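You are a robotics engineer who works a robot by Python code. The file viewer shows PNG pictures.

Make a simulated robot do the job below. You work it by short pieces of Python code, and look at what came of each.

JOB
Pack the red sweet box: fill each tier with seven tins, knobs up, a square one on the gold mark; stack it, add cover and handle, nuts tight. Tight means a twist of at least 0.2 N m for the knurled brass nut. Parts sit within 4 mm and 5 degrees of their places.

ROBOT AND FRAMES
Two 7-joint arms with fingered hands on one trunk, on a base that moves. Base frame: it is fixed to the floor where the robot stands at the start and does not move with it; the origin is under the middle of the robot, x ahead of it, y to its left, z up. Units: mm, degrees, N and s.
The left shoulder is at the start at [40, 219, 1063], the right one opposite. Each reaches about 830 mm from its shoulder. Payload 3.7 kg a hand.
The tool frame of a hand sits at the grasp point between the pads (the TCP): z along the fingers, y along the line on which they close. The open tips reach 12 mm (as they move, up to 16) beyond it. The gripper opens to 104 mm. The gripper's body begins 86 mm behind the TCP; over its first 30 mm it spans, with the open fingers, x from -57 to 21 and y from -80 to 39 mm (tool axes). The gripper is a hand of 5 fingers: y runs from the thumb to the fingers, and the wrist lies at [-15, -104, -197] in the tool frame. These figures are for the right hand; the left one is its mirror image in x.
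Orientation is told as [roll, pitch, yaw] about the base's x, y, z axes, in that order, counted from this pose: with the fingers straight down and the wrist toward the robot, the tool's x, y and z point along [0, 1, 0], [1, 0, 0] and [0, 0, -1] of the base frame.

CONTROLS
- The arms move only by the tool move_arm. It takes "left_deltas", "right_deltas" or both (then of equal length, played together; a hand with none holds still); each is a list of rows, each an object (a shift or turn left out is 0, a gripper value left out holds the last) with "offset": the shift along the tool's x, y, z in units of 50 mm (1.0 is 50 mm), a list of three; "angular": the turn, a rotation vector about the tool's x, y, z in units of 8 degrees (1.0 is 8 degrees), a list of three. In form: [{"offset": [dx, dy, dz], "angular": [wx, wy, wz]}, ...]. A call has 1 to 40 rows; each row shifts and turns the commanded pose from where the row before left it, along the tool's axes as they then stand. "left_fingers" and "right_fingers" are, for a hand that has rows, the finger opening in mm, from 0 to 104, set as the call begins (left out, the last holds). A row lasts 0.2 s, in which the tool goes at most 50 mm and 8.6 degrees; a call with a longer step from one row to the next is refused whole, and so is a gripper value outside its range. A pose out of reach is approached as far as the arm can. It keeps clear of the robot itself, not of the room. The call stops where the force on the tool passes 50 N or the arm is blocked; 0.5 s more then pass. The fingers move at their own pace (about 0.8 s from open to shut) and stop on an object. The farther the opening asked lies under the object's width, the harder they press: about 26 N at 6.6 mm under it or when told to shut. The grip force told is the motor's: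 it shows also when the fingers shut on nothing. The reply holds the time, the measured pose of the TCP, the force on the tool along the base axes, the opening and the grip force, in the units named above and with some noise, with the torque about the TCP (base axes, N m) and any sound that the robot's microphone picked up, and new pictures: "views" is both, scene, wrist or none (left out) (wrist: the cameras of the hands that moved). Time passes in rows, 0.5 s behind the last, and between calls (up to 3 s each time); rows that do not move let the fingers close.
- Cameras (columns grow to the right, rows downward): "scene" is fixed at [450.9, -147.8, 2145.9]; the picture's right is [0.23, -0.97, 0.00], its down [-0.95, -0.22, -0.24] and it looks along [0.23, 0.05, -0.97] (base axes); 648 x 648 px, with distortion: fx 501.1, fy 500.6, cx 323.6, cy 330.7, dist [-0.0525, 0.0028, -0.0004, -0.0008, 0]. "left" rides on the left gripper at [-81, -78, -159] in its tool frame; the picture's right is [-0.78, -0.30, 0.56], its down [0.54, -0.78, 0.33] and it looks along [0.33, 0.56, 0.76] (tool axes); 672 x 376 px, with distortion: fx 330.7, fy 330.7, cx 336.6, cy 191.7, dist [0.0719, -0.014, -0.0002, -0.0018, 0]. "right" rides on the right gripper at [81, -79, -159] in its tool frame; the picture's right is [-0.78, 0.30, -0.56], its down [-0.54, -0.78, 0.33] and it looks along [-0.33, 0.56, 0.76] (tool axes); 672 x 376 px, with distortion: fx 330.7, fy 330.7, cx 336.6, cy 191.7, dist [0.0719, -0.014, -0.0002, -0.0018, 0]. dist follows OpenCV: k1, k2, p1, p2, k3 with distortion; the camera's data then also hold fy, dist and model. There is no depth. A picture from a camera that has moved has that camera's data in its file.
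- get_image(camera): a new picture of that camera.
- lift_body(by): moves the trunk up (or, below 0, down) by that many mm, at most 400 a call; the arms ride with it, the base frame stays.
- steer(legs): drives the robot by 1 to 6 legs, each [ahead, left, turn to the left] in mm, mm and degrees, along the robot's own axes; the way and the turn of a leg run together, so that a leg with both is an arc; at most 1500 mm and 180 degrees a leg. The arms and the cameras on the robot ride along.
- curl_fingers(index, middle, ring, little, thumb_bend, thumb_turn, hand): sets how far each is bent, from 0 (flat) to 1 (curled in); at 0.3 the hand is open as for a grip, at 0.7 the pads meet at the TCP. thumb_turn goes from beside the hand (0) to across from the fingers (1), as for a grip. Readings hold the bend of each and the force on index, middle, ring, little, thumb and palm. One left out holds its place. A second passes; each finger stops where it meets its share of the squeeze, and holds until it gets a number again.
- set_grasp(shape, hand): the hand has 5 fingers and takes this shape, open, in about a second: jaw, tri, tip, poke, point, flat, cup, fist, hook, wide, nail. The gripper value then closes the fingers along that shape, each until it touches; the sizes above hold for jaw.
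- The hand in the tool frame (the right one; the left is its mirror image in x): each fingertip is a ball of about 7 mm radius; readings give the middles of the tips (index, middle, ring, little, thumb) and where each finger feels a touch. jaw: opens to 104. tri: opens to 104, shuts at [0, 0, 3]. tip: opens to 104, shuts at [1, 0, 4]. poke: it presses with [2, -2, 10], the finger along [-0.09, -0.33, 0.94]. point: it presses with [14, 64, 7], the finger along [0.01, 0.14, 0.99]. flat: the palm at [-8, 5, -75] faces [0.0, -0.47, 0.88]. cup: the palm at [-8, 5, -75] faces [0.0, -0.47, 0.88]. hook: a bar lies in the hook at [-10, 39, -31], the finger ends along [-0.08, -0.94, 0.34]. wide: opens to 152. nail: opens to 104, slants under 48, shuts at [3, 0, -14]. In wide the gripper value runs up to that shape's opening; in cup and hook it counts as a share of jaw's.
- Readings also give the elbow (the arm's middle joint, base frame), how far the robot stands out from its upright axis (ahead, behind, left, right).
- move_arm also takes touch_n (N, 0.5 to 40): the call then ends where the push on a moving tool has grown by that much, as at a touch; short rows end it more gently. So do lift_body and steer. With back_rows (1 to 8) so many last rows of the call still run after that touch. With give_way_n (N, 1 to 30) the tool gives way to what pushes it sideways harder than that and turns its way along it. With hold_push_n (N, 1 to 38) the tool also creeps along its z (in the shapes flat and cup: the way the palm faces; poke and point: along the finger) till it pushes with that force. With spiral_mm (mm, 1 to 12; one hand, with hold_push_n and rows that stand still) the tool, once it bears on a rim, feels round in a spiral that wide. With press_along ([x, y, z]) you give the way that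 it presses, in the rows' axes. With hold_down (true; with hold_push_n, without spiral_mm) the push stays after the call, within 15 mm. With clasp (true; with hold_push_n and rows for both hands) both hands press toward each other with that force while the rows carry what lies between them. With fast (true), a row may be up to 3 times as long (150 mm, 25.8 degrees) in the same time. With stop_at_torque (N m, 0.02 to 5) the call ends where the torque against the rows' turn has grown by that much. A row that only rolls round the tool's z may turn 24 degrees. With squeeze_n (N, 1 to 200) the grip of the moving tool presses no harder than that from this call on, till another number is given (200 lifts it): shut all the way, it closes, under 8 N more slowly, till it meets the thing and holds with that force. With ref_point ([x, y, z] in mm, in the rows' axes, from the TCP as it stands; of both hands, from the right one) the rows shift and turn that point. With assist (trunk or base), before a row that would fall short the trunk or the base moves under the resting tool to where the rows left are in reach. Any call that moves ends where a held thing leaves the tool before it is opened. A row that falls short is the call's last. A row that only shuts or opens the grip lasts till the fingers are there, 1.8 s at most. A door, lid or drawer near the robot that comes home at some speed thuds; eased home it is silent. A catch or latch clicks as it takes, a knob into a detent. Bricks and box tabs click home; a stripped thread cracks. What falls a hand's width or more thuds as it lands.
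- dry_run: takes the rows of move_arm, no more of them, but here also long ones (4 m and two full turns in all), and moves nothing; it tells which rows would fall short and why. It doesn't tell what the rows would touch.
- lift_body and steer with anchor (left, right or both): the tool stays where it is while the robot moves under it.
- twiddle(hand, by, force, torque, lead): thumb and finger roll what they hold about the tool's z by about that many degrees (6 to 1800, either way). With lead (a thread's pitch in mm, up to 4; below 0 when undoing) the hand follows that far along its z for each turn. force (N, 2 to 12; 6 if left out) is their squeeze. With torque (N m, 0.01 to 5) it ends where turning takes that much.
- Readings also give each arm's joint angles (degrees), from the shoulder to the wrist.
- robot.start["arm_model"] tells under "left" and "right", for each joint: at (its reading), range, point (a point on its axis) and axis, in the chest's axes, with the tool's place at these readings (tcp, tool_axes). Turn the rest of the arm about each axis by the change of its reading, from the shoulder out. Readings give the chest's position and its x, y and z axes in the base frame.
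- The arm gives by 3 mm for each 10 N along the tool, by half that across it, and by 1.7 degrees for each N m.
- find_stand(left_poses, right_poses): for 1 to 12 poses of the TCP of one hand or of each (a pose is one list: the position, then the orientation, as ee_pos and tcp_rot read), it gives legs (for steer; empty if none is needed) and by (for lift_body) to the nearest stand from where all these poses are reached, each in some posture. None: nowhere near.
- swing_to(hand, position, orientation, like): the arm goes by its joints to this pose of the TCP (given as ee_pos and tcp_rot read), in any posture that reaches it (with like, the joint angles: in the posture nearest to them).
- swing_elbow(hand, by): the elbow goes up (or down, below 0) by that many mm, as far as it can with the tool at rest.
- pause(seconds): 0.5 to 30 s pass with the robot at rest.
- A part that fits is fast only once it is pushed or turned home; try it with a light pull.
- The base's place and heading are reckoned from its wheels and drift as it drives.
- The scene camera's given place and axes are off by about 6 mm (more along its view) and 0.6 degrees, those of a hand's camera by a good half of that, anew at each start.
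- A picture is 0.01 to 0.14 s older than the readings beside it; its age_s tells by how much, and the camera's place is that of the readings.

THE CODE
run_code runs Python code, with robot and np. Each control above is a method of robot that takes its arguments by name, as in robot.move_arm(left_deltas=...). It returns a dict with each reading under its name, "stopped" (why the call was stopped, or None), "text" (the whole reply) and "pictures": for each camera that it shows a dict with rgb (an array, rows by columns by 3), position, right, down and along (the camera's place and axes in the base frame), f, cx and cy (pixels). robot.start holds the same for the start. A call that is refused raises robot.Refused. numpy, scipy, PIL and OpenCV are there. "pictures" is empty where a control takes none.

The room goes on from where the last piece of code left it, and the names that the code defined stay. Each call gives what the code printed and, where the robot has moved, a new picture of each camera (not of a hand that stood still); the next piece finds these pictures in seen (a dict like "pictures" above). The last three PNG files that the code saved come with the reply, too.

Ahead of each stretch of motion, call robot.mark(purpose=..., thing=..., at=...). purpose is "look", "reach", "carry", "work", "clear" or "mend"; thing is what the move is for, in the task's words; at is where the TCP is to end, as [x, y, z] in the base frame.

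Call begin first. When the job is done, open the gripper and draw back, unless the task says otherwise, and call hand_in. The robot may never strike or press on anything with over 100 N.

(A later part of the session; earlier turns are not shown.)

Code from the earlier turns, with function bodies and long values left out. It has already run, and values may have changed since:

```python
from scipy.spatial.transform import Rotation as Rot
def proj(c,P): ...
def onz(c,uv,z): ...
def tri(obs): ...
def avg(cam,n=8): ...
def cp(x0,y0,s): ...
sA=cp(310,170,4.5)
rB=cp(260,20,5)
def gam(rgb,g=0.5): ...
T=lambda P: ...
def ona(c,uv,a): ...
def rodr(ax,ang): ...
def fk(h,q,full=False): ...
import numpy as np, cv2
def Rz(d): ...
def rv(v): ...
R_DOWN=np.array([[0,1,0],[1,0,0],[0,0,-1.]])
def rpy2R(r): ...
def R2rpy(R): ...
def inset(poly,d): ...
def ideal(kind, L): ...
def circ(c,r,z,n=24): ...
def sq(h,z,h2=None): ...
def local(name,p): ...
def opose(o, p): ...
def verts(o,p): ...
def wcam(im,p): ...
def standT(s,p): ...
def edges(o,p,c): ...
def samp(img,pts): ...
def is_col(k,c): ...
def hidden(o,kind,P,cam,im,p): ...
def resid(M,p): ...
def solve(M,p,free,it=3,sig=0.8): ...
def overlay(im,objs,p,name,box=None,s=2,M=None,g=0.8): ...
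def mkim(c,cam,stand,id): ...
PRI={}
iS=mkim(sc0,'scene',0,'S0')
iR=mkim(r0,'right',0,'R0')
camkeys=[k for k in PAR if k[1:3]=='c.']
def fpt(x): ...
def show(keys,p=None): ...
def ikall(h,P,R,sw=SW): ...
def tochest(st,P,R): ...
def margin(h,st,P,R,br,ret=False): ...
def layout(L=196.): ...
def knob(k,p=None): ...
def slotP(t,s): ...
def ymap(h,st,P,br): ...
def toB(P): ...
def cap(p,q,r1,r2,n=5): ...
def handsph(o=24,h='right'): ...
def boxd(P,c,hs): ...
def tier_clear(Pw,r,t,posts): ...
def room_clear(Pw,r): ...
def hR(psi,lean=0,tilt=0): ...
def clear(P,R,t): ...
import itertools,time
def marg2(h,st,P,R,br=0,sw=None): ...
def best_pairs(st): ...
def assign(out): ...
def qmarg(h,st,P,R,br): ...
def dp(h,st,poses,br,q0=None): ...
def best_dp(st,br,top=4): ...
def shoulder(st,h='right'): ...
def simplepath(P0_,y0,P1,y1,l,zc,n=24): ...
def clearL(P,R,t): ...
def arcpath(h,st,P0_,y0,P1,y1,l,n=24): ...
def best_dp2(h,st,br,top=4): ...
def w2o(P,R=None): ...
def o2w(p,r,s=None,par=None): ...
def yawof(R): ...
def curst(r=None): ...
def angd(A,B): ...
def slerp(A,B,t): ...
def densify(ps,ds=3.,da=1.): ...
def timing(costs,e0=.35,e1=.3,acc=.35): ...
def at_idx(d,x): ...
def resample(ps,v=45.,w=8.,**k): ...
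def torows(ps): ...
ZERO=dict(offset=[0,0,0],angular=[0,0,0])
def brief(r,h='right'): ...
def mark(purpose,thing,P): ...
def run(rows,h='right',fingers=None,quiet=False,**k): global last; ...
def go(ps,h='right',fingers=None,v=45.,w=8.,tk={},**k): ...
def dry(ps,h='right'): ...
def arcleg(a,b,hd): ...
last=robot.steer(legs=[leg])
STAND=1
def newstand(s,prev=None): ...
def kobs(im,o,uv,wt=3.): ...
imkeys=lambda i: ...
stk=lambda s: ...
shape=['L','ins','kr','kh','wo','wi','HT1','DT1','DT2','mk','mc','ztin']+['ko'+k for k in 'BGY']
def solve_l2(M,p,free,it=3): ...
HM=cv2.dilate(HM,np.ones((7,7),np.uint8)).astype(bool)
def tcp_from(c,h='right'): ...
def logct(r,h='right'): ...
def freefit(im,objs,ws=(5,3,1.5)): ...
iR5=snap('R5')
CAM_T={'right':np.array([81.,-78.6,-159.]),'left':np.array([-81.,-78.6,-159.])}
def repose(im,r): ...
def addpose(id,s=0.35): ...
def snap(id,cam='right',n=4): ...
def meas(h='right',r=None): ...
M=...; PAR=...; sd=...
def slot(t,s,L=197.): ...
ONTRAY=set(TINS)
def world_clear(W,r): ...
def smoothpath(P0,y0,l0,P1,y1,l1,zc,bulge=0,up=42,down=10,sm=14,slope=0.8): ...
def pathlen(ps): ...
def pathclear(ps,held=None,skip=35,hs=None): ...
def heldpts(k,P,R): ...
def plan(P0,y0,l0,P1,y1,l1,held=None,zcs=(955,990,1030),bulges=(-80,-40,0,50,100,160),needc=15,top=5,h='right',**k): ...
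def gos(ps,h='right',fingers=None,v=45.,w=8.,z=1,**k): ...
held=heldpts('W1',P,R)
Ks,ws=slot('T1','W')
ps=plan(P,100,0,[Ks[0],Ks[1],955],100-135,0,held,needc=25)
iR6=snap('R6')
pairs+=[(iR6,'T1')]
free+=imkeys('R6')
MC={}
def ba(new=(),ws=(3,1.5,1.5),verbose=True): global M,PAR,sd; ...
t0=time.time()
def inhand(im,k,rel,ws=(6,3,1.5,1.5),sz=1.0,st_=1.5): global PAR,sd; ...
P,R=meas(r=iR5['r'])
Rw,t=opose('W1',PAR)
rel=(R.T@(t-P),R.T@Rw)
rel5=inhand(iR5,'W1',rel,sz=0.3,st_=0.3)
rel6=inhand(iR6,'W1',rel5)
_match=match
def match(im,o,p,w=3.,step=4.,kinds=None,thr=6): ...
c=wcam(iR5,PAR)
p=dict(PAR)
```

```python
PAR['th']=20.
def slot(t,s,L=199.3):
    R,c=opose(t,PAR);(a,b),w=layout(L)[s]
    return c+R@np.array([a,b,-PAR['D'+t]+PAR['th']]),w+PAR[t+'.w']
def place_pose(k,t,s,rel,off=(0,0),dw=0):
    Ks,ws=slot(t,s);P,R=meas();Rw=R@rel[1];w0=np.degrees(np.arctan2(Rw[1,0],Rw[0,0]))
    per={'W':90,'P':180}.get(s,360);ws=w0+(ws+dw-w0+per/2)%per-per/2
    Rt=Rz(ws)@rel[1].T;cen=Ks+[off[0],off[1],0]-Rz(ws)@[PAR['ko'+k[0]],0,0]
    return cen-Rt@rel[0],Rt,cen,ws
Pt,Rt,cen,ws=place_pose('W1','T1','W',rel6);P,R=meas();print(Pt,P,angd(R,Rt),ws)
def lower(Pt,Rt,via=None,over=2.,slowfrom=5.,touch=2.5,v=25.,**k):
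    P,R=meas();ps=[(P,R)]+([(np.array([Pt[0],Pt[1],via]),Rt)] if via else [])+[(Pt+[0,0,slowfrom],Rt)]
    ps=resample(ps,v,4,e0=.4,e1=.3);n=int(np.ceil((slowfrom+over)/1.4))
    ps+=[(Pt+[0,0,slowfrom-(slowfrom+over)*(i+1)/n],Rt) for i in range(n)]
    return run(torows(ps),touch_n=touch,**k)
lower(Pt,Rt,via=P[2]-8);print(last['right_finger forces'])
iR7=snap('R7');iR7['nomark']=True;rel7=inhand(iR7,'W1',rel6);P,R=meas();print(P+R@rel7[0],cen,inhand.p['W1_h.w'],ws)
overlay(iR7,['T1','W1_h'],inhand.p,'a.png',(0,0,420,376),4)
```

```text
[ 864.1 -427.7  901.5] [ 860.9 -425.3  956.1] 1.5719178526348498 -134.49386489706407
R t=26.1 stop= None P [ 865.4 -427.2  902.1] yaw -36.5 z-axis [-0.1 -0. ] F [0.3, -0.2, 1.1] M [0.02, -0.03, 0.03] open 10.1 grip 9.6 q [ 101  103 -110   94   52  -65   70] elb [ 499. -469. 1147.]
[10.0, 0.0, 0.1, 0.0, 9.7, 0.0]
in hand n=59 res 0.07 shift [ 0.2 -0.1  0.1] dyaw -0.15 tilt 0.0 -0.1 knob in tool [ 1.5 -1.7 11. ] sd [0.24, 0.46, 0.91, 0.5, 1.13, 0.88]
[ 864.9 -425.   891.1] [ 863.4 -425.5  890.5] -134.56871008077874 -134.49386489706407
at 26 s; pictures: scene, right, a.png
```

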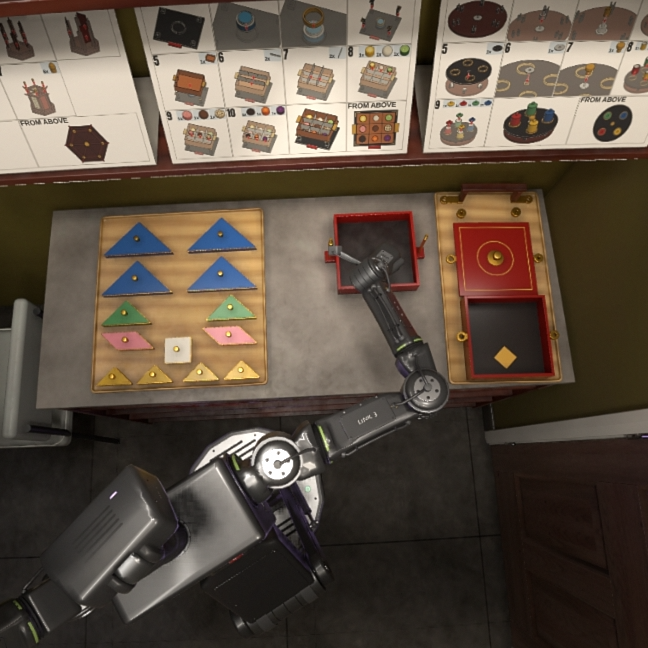

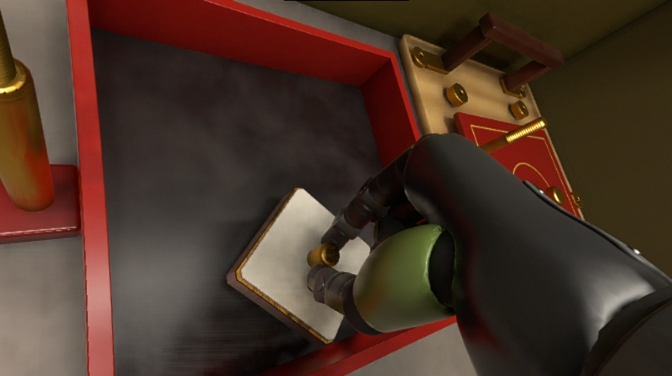

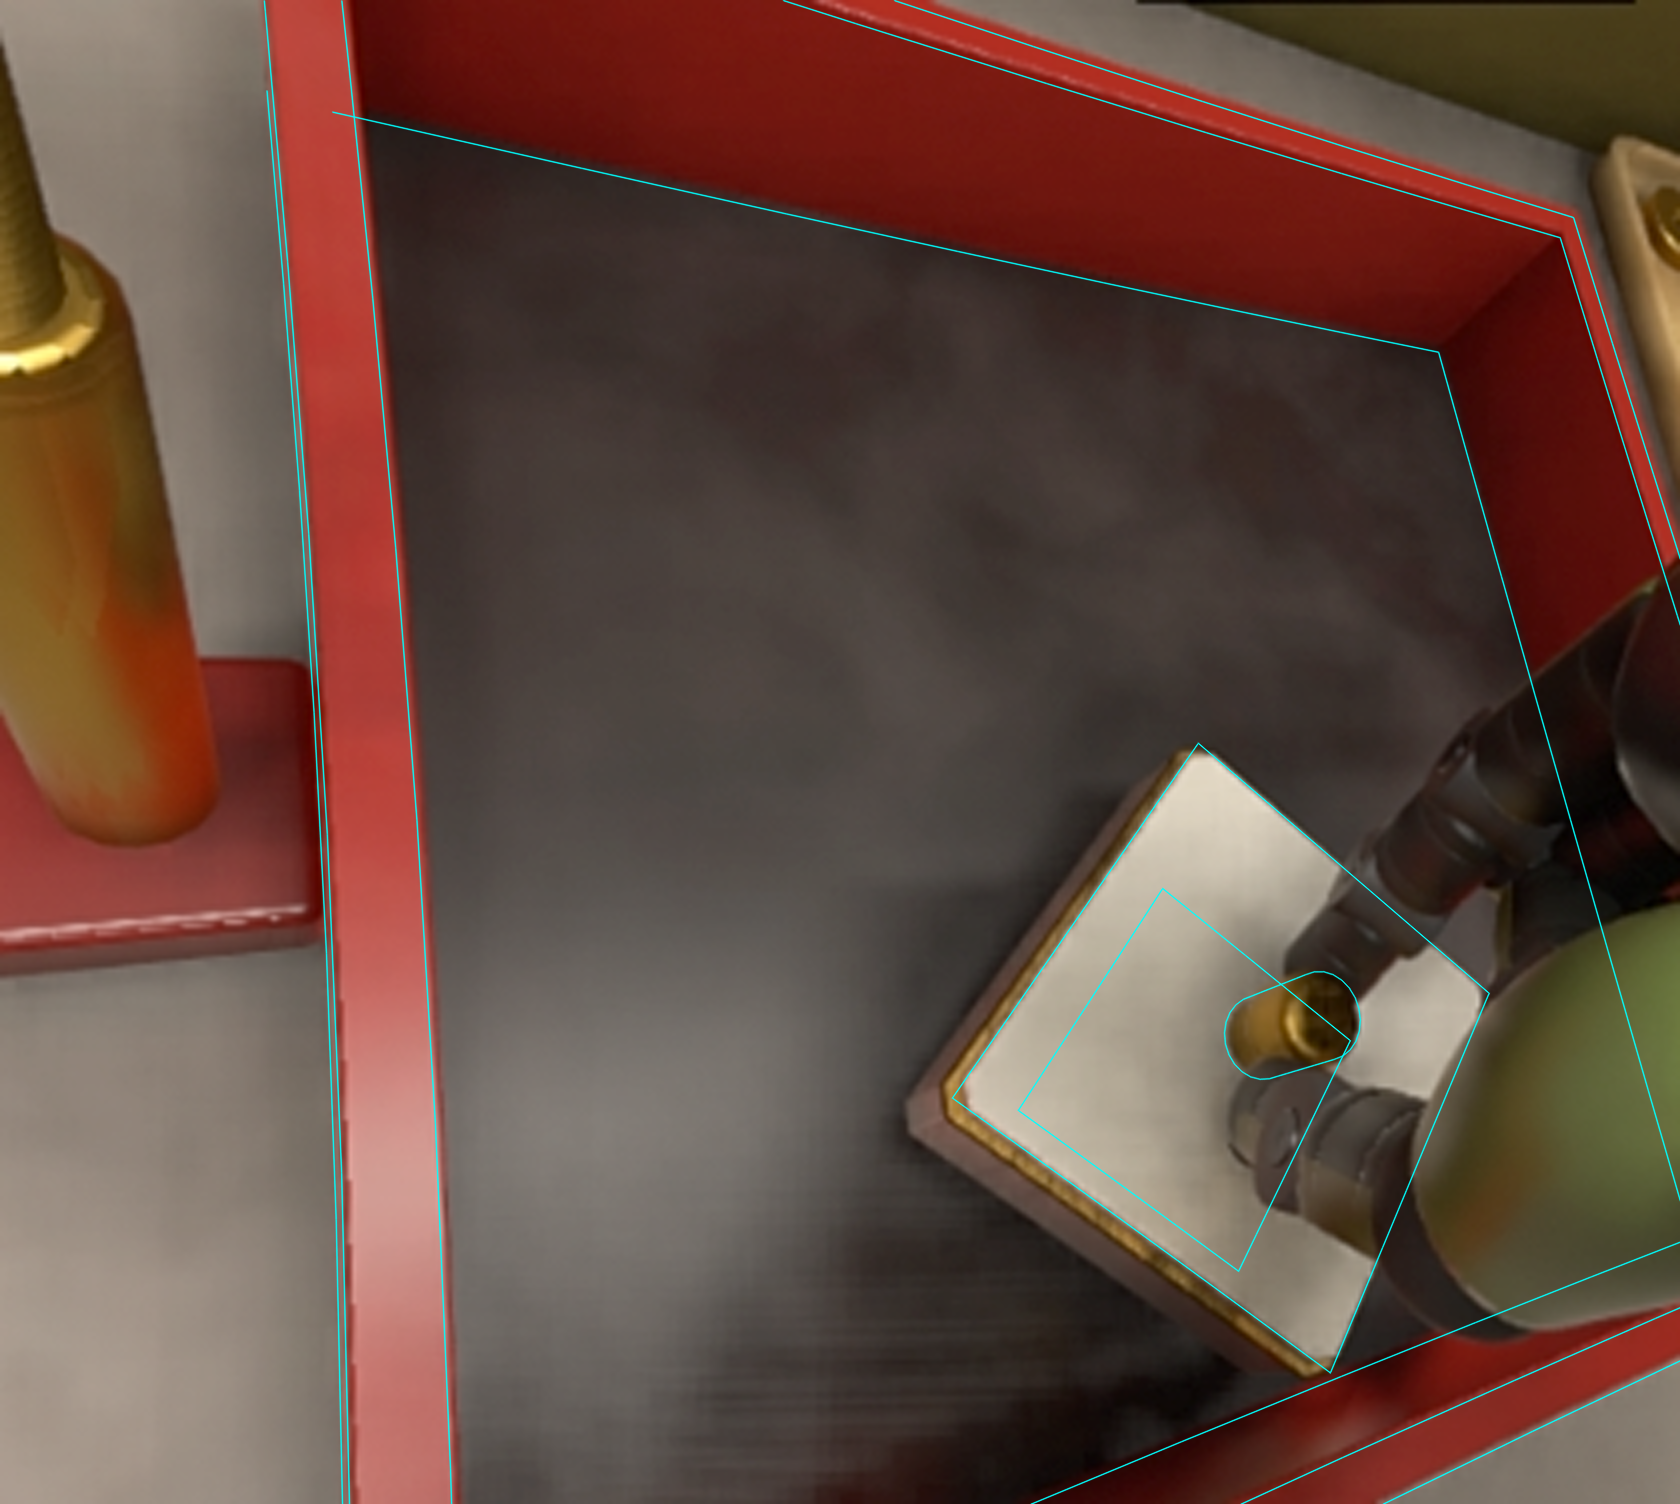

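```python
def selfloc(im,objs,ws=(4,2,1.5),s=1.2,sr=0.12):
    "fit this picture's own pose to known objects; returns the corrected TCP pose"
    global PAR
    ks=imkeys(im['id']);p=dict(PAR);old={k:PRI[k] for k in ks}
    for k in ks: PRI[k]=(0,s if '.r' not in k else sr)
    for w in ws:
        M_=[(im,o,match(im,o,p,w=w)) for o in objs];p,sd_,r=solve(M_,p,ks)
    PRI.update(old);P,R=meas(im['cam'],im['r']);d=np.array([p[k] for k in ks]);dR=rv(d[3:]);C=P+R@CAM_T[im['cam']]
    P2=C+d[:3]+dR@(P-C);selfloc.p=p;selfloc.M=M_
    print('selfloc n=%d res %.2f'%(len(r),np.std(r)),'dTCP',P2-P,'drot',np.round(d[3:],2).tolist(),'sd',np.round([sd_[k] for k in ks[:3]],2).tolist())
    return P2,dR@R
P2,R2=selfloc(iR7,['T1']);print('tin err',P2+R2@rel7[0]-cen)
overlay(iR7,['T1'],selfloc.p,'a.png',(0,0,420,376),4,selfloc.M)
P2,R2=selfloc(iR6,['T1'])
print(last['chest position'],iR6['r']['chest position'],iR5['r']['chest position'])
```

```text
selfloc n=131 res 0.29 dTCP [-0.8  0.5 -0.7] drot [0.07, 0.07, 0.05] sd [0.42, 0.23, 0.32]
tin err [ 0.6  0.9 -0. ]
selfloc n=169 res 0.30 dTCP [-0.1  0.   0.1] drot [0.05, 0.05, -0.0] sd [0.46, 0.3, 0.33]
[233.7, 63.2, 1162.4] [233.9, 63.1, 1162.4] [233.2, 65.3, 1159.6]
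at 26 s; pictures: a.png
```

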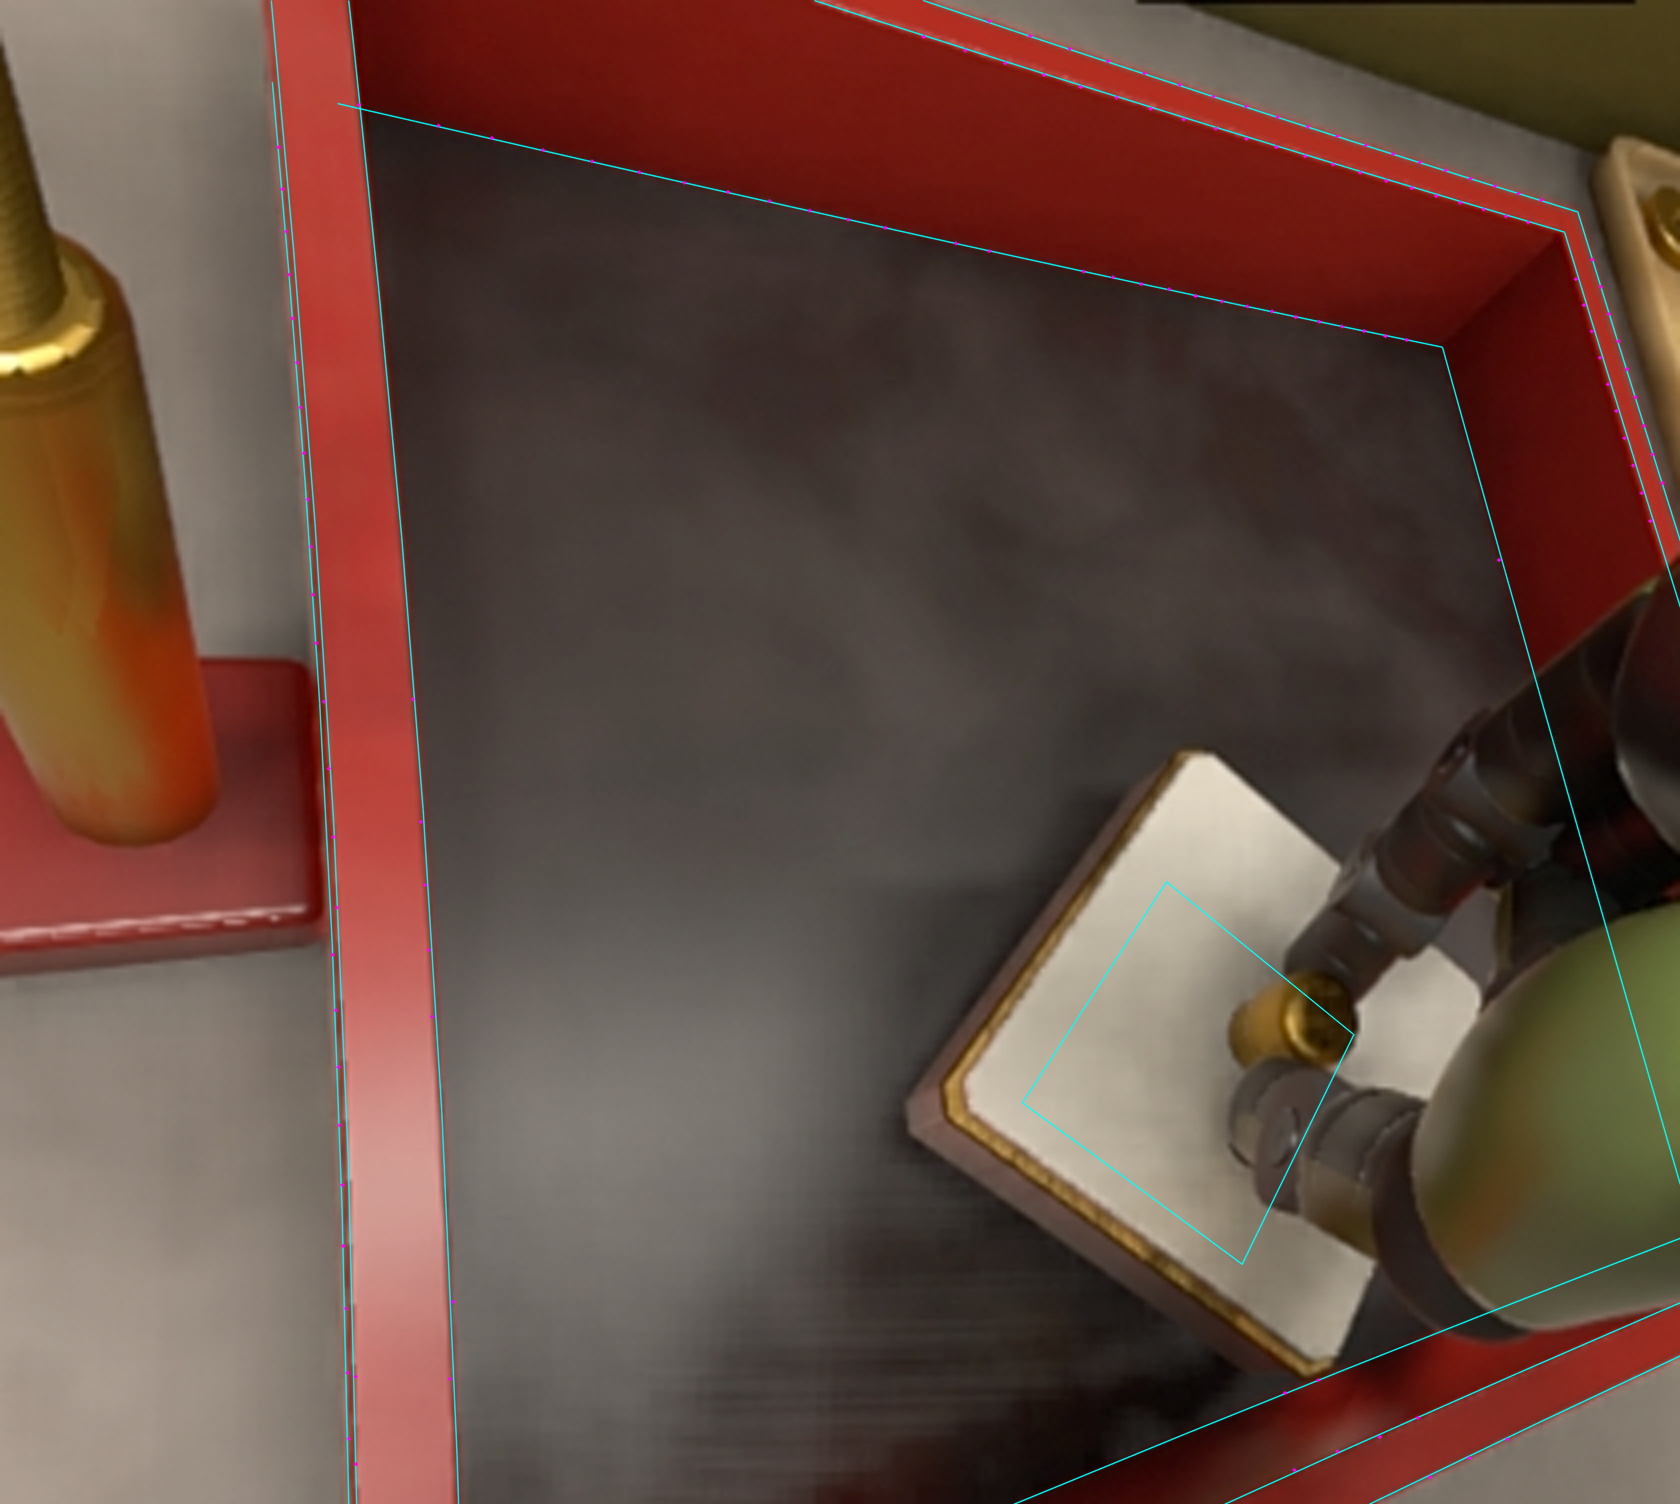

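```python
PLACED={}
def setplaced(k,t,s,P,R,rel):
    o=k+'_p';c=P+R@rel[0];Rw=R@rel[1]
    PAR.update({o+'.a':c[0],o+'.b':c[1],o+'.z':slot(t,s)[0][2],o+'.w':np.degrees(np.arctan2(Rw[1,0],Rw[0,0]))});PLACED[t,s]=o
def release(thing,o=21):
    mark('clear',thing,meas()[0]);run([ZERO],fingers=o,quiet=True);print('open',last['right_opening'],last['right_force'])
NIM=[10]
def nsnap(**k):
    NIM[0]+=1;im=snap('R%d'%NIM[0]);im['nomark']=True;return im
G0=np.array([-0.2,-1.3,0]);GZ=11.5
def grip_pose(K,psi,lean):
    R=hR(psi,lean);c=K+[0,0,GZ-3.2]   # where the tips' middles should be
    return c-R@(G0+[0,0,3.2]),R
def leanof(R): 
    v=np.degrees(Rot.from_matrix((Rz(yawof(R))@R_DOWN).T@R).as_rotvec());return v[1]
def reach(k,psi,lean,thing,y0=None,**kw):
    P,R=meas();Pg,Rg=grip_pose(knob(k),psi,lean);y=yawof(R) if y0 is None else y0
    ps=plan(P,y,leanof(R),Pg+[0,0,30],psi,lean,None,needc=22,up=30,**kw)
    if ps is None: return None
    mark('reach',thing,Pg);gos(ps[1:],fingers=25);print(' err',meas()[0]-ps[-1][0])
    return nsnap()
def loctin(im,k,ws=(5,2.5,1.5)):
    p=dict(PAR);ks=[k+'.a',k+'.b',k+'.w']
    for w in ws:
        M_=[(im,k,match(im,k,p,w=w,step=3))];p,sd_,r=solve(M_,p,ks)
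    print('tin',k,'n=%d res %.2f'%(len(r),np.std(r)),'moved',knob(k,p)-knob(k),'yaw %.2f'%p[k+'.w'],np.round([sd_[x] for x in ks],2).tolist())
    overlay(im,[k],p,'a.png',(100,80,460,376),3,M_);return p
P2,R2=selfloc(iR7,['T1']);setplaced('W1','T1','W',P2,R2,rel7)
release('square tin')
im=reach('B4',120,0,'large blue tin');pk=loctin(im,'B4')
```

```text
selfloc n=131 res 0.29 dTCP [-0.8  0.5 -0.7] drot [0.07, 0.07, 0.05] sd [0.42, 0.23, 0.32]
open 23.3 [-1.4, 0.4, 3.3]
plan z,bulge,clear,margin,len (955, -80, 33, 26, 504) 20 ok
R t=33.5 stop= None P [867.7  -8.9 926.7] yaw 119.8 z-axis [ 0.  -0.1] F [-0.1, -0.2, -0.2] M [-0.02, -0.02, 0.0] open 25.7 grip 0.0 q [  92   48 -102   57  134  -78  -89] elb [ 688. -254. 1162.]
 err [ 0.8 -0.8 -1.5]
tin B4 n=54 res 0.26 moved [1.7 1.7 0. ] yaw 0.96 [0.16, 0.28, 0.21]
at 34 s; pictures: scene, right, a.png
```

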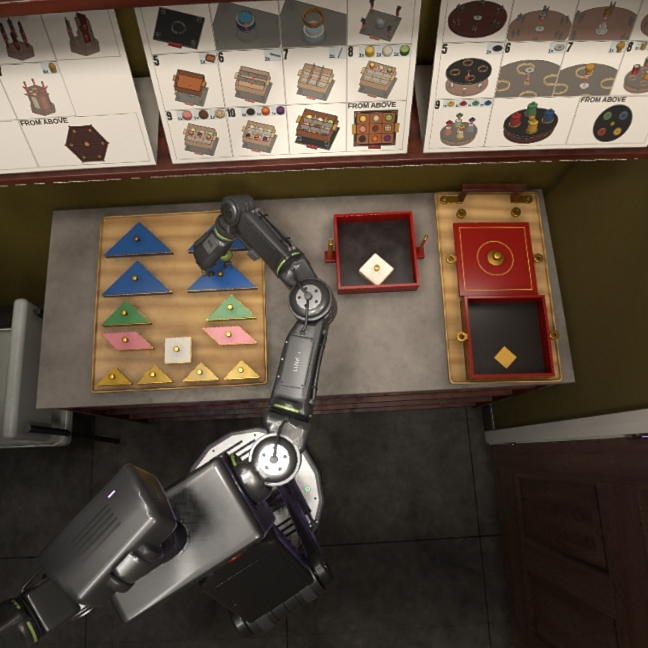

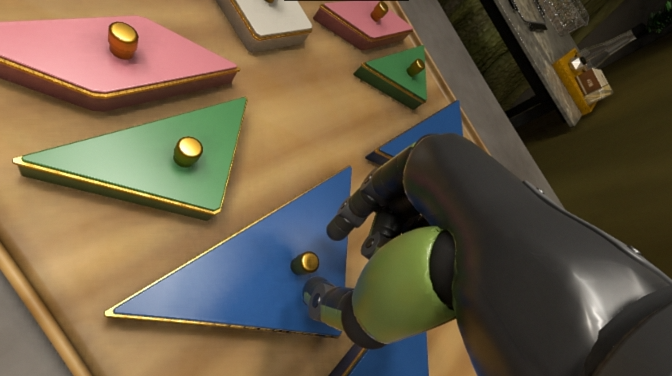

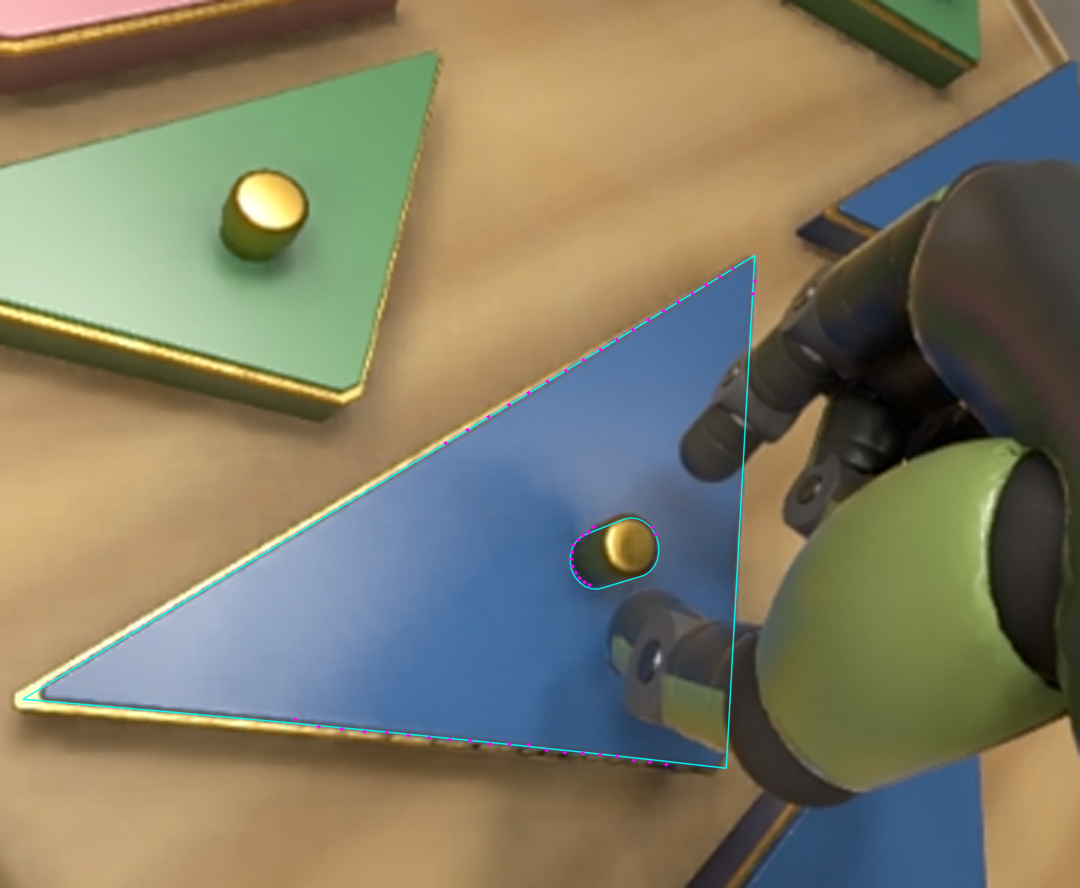

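```python
def is_col(k,c):
    r,g,b=c/(c.sum()+1e-6);s=c.sum()/3
    if k=='B': return b-r>0.05 and b>g and s>30
    if k=='G': return g-r>0.025 and g-b>0.02 and b>0.2 and s>40
    if k=='P': return r>0.365 and b>0.24 and g-b<0.03 and r-g>0.05 and s>80
    if k=='W': return s>120 and b>0.265 and r<0.39
    if k=='Y': return r>0.36 and g>0.325 and b<0.29 and s>70
    if k=='T': return r>0.45 and g<0.28 and s>20
    return True
GZ=13.5
def grab(k,pk,psi,lean):
    global PAR
    for f in 'abw': PAR[k+'.'+f]=pk[k+'.'+f]
    Pg,Rg=grip_pose(knob(k),psi,lean);P,R=meas()
    ps=resample([(P,R),(Pg+[0,0,16],Rg),(Pg,Rg)],14,3,e0=.5,e1=.25,acc=.4)
    run(torows(ps),quiet=True);P,R=meas();print('at knob err',P-Pg,last['right_force'])
    run([ZERO]*3,fingers=0,squeeze_n=10);print('touch',last.get('right_touch'),last['right_fingertips'][0],last['right_fingertips'][4])
    im=nsnap();P,R=meas();Rw,t=opose(k,PAR)
    rel=inhand(im,k,(R.T@(t-P),R.T@Rw),sz=0.4,st_=0.4);overlay(im,[k+'_h'],inhand.p,'b.png',(100,80,460,376),3,inhand.M);return rel
pk=loctin(im,'B4');imh=im
rel=grab('B4',pk,120,0)
```

```text
tin B4 n=80 res 0.29 moved [1.6 1.4 0. ] yaw 0.85 [0.09, 0.22, 0.1]
at knob err [ 0.3  0.  -1.6] [-0.8, -0.4, -0.8]
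R t=37.2 stop= None P [868.8  -6.4 898.7] yaw 119.7 z-axis [ 0.  -0.1] F [1.4, 1.2, 0.7] M [0.02, 0.01, 0.01] open 7.2 grip 9.7 q [  88   47 -101   55  134  -77  -91] elb [ 691. -250. 1152.]
touch [[1.9, 4.3, 4.2], None, None, None, [2.2, -8.4, 3.3]] [2.3, 8.6, 3.8] [0.1, -12.7, 2.8]
in hand n=57 res 0.10 shift [ 0.5 -2.2  0. ] dyaw -0.32 tilt 0.0 0.0 knob in tool [ 0.9 -3.6 11.9] sd [0.09, 0.22, 0.38, 0.09, 0.35, 0.39]
at 37 s; pictures: scene, right, a.png, b.png
```

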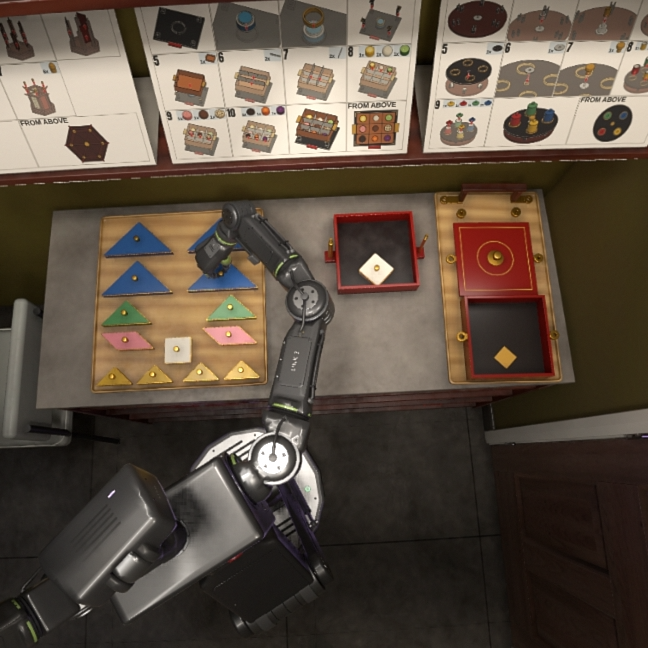

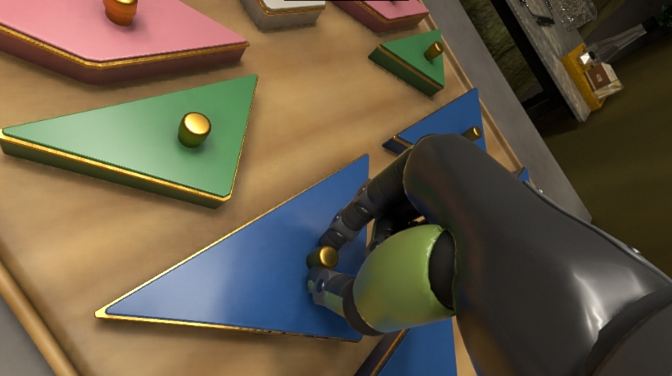

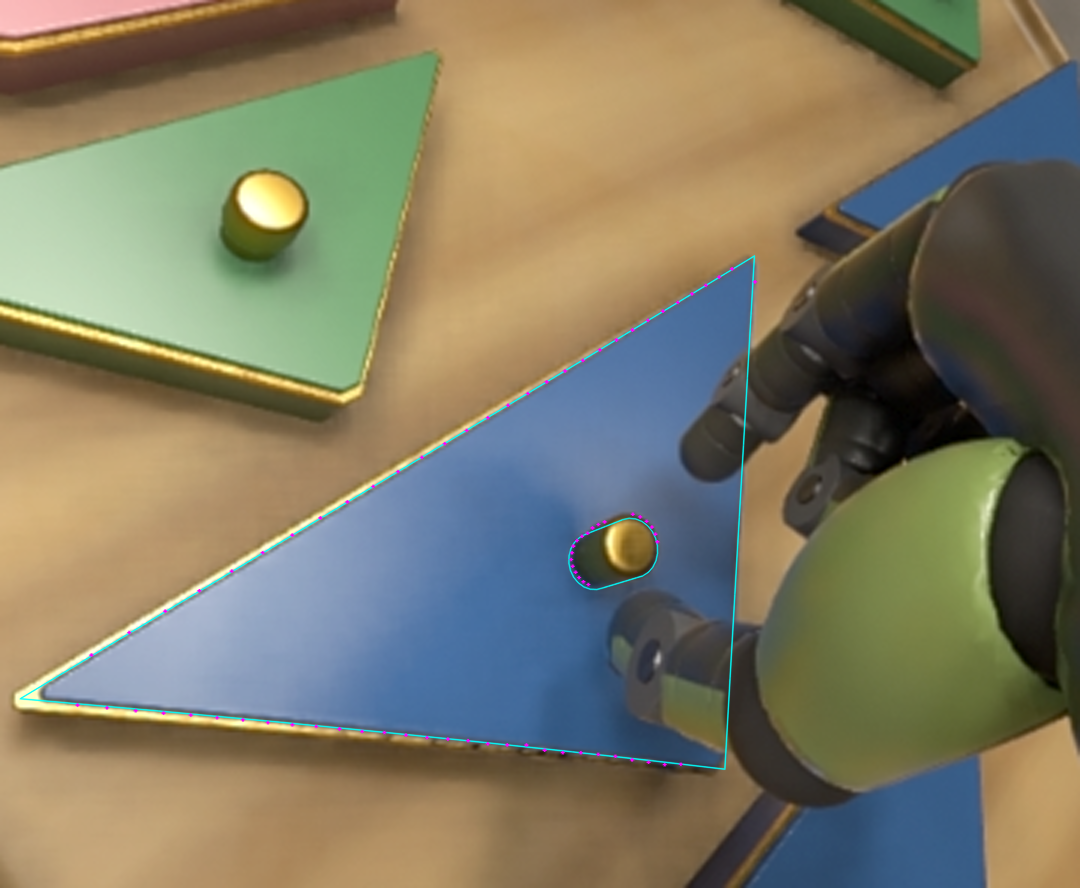

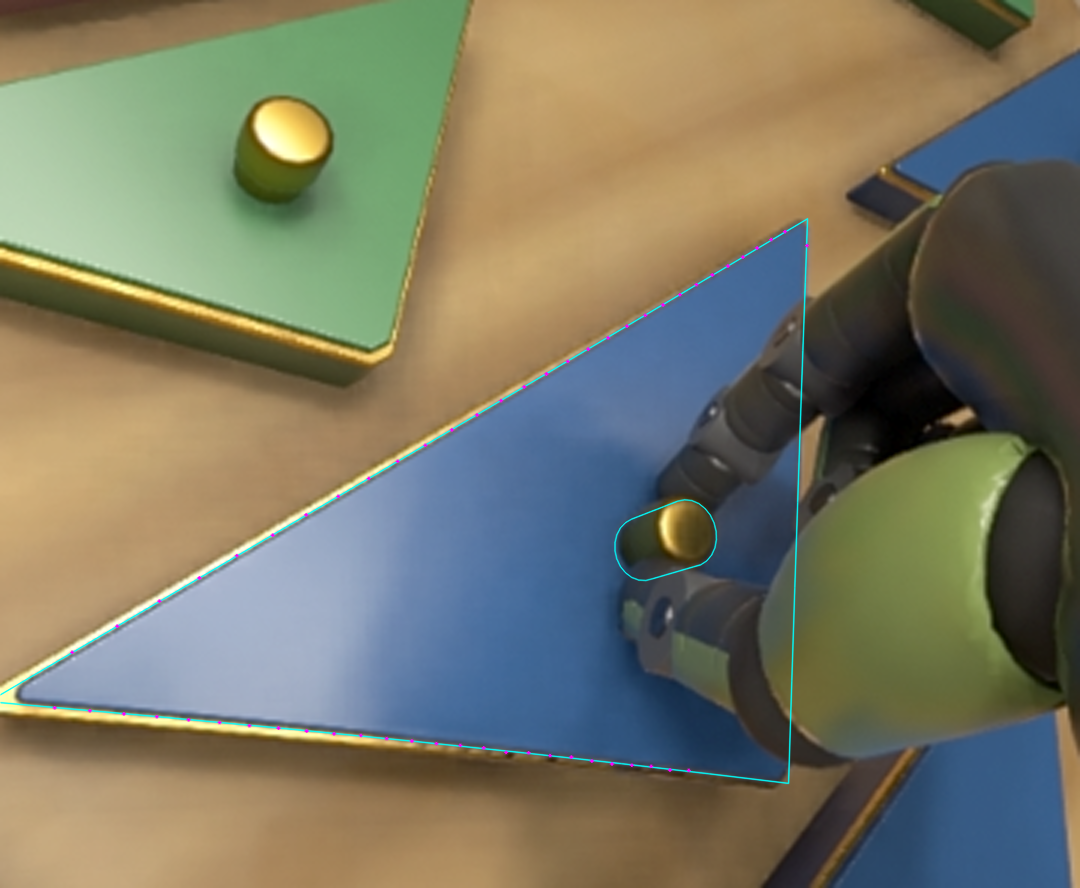

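```python
def carry(k,t,s,rel,rot,thing,lean=0,hov=43,**kw):
    P,R=meas();ONTRAY.discard(k);held=heldpts(k,P,R);y0=yawof(R) if 'y0' not in kw else kw.pop('y0')
    Ks,ws=slot(t,s);Rw=R@rel[1];w0=np.degrees(np.arctan2(Rw[1,0],Rw[0,0]));per={'W':90,'P':180}.get(s,360)
    rot2=rot+(ws-(w0+rot)+per/2)%per-per/2;y1=y0+rot2;R1=hR(y1,lean)
    cen=Ks-Rz(w0+rot2)@[PAR['ko'+k[0]],0,0];P1=cen-R1@rel[0]+[0,0,hov+6]
    kw.setdefault('needc',25);ps=plan(P,y0,lean,P1,y1,lean,held,**kw)
    if ps is None: return None
    mark('carry',thing,P1-[0,0,hov+6]);gos(ps[1:],w=7.5);print(' err',meas()[0]-P1,last['right_finger forces'],last.get('right_touch'))
    return nsnap()
def others(t): return [o for (tt,s),o in PLACED.items() if tt==t]
def survey(im,k,t,s,rel,name='a.png'):
    rel=inhand(im,k,rel);ph=inhand.p;Mh=inhand.M
    # hide what the held tin covers
    uv=proj(wcam(im,ph),verts(k+'_h',ph));m=np.zeros((376,672),np.uint8);cv2.fillConvexPoly(m,cv2.convexHull(np.clip(uv,-2000,2000).astype(np.int32)),1)
    im['mask']=HM|cv2.dilate(m,np.ones((11,11),np.uint8)).astype(bool)
    P2,R2=selfloc(im,[t]);p=dict(selfloc.p);Ms=selfloc.M
    c=P2+R2@rel[0];Rw=R2@rel[1];w=np.degrees(np.arctan2(Rw[1,0],Rw[0,0]));v=np.degrees(Rot.from_matrix(Rw@Rz(w).T).as_rotvec());o=k+'_h'
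    p.update({o+'.a':c[0],o+'.b':c[1],o+'.z':c[2],o+'.w':w,o+'.rx':v[0],o+'.ry':v[1]})
    Ks,ws=slot(t,s);per={'W':90,'P':180}.get(s,360)
    print('knob - slot',c+Rw@[PAR['ko'+k[0]],0,0]-Ks,'yaw err %.2f'%((w-ws+per/2)%per-per/2),'tilt',v[:2])
    overlay(im,[t,o]+others(t),p,name,(0,0,480,376),3.4,Ms+Mh)
    m2=im['mask'];im['mask']=HM;im['mask2']=m2
    return rel,P2,R2
imp=carry('B4','T1','Bfar',rel,-180,'large blue tin to the far side of the lower tier')
rel,P2,R2=survey(imp,'B4','T1','Bfar',rel)
```

```text
NO PLAN 0
Traceback (most recent call last):
  File "code35", line 26, in <module>
    rel,P2,R2=survey(imp,'B4','T1','Bfar',rel)
              ~~~~~~^^^^^^^^^^^^^^^^^^^^^^^^^^
  File "code35", line 13, in survey
    rel=inhand(im,k,rel);ph=inhand.p;Mh=inhand.M
  File "code29", line 19, in inhand
    P,R=meas(r=im['r']);o=k+'_h';t=P+R@rel[0];Rw=R@rel[1];w0=np.degrees(np.arctan2(Rw[1,0],Rw[0,0]));v=np.degrees(Rot.from_matrix(Rw@Rz(w0).T).as_rotvec())
               ~~^^^^^
TypeError: 'NoneType' object is not subscriptable
at 37 s; pictures: none, as the robot has not moved
```

```python
s25=cp(0,0,2.5);s4=cp(0,0,4)
W=lambda im,p=None:wcam(im,p or PAR)
print('postL',tri([(W(iS),sA(94,311)),(W(iR),rB(289,86)),(W(iR6),s25(69,297))]))
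print('postR',tri([(W(iS),sA(525,296)),(W(iR),rB(786,395)),(W(iR7),(543,122))]))
P,R=meas();held=heldpts('B4',P,R);Ks,ws=slot('T1','Bfar');st=curst()
for zc in(990,1030,1045,1060):
    for b in(-160,-80,0):
        ps=smoothpath(P,120,0,Ks+[0,0,61],-60,0,zc,b)
        print(zc,b,round(pathclear(ps,None)),round(pathclear(ps,held)),round(dp('right',st,resample(ps,40,7,e0=1,e1=1),0,np.array(last['right_joint angles']))[0]))
```

```text
postL (array([ 913.5, -303.9,  985.7]), [array([0. , 0.1]), array([-0.2, -0.5]), array([2.4, 1.2])])
postR (array([ 913. , -545.9,  988.1]), [array([ 0.1, -0.3]), array([ 0.2, -0.5]), array([-1. ,  3.1])])
990 -160 55 -3 22
990 -80 1 -6 33
990 0 -5 -7 34
1030 -160 63 4 23
1030 -80 31 3 27
1030 0 28 4 34
1045 -160 57 13 24
1045 -80 45 10 27
1045 0 35 19 34
1060 -160 53 14 25
1060 -80 49 11 27
1060 0 24 22 34
at 37 s; pictures: none, as the robot has not moved
```

```python
def tier_clear(Pw,r,t,posts):
    R,c=opose(t,PAR);P=(Pw-c)@R;m=[]
    for cc,hs in(((103.3,0,-22),(3.3,106.6,22)),((-103.3,0,-22),(3.3,106.6,22)),((0,103.3,-22),(106.6,3.3,22)),((0,-103.3,-22),(106.6,3.3,22))):
        m.append((boxd(P,cc,np.array(hs))-r).min())
    if posts:
        for s in(1,-1):
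            d=np.hypot(np.hypot(P[:,0],P[:,1]-s*121),np.maximum(P[:,2]-70,0))-6-r;m.append(d.min())
    return min(m)
def plan(P0,y0,l0,P1,y1,l1,held=None,zcs=(960,1000,1048),bulges=(-120,-80,-40,0,50,100,160),downs=(10,50,90),ups=None,needc=15,top=6,h='right',up=45,**k):
    st=curst();c=[]
    for zc in zcs:
        for b in bulges:
          for u in (ups or (up,)):
            for dn in downs:
                ps=smoothpath(P0,y0,l0,P1,y1,l1,max(zc,P1[2]),b,down=dn,up=u,**k);cl=pathclear(ps[::2]+ps[-1:],held)
                if cl<needc: continue
                rs=resample(ps,40,7,e0=1,e1=1);v,Q=dp(h,st,rs,0,np.array(last[h+'_joint angles']))
                if Q is not None: c.append((pathlen(ps)+8*max(0,25-v)+3*max(0,30-cl),zc,b,u,dn,round(cl),round(v),round(pathlen(ps)),ps))
                break
    c.sort(key=lambda x:x[0])
    for x in c[:top]:
        n,txt=dry(x[-1][1:],h);ok=txt.startswith('every row is in reach');print('plan z,bulge,up,down,clear,margin,len',x[1:-1],n,'ok' if ok else txt[:500])
        if ok: return x[-1]
    print('NO PLAN',len(c));return None
imp=carry('B4','T1','Bfar',rel,-180,'large blue tin to the far side of the lower tier',needc=20,ups=(45,60))
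if imp: rel,P2,R2=survey(imp,'B4','T1','Bfar',rel)
```

```text
plan z,bulge,up,down,clear,margin,len (1000, 50, 45, 10, 25, 34, 533) 23 ok
R t=44.0 stop= None P [ 975.7 -427.3  951.3] yaw -59.6 z-axis [-0.3  0.1] F [0.8, 0.6, -2.7] M [-0.01, 0.02, -0.03] open 6.3 grip 9.9 q [ 113   74 -126   58   66  -72   79] elb [ 622. -384. 1187.]
 err [ 3.1  0.8 -0.1] [9.5, 0.0, 0.0, 0.0, 9.3, 0.0] [[-0.1, 6.0, 4.5], None, None, None, [2.0, -7.7, 4.0]]
in hand n=15 res 0.47 shift [-0.3  0.4 -0. ] dyaw -1.76 tilt -0.1 0.2 knob in tool [ 1.  -4.3 12. ] sd [0.29, 0.48, 1.0, 0.35, 1.5, 1.5]
selfloc n=18 res 0.09 dTCP [-1.1 -0.9 -0. ] drot [-0.03, 0.03, -0.03] sd [0.49, 0.41, 1.2]
knob - slot [ 1.6  0.6 48.9] yaw err -1.06 tilt [-0.1  0.3]
at 44 s; pictures: scene, right, a.png
```

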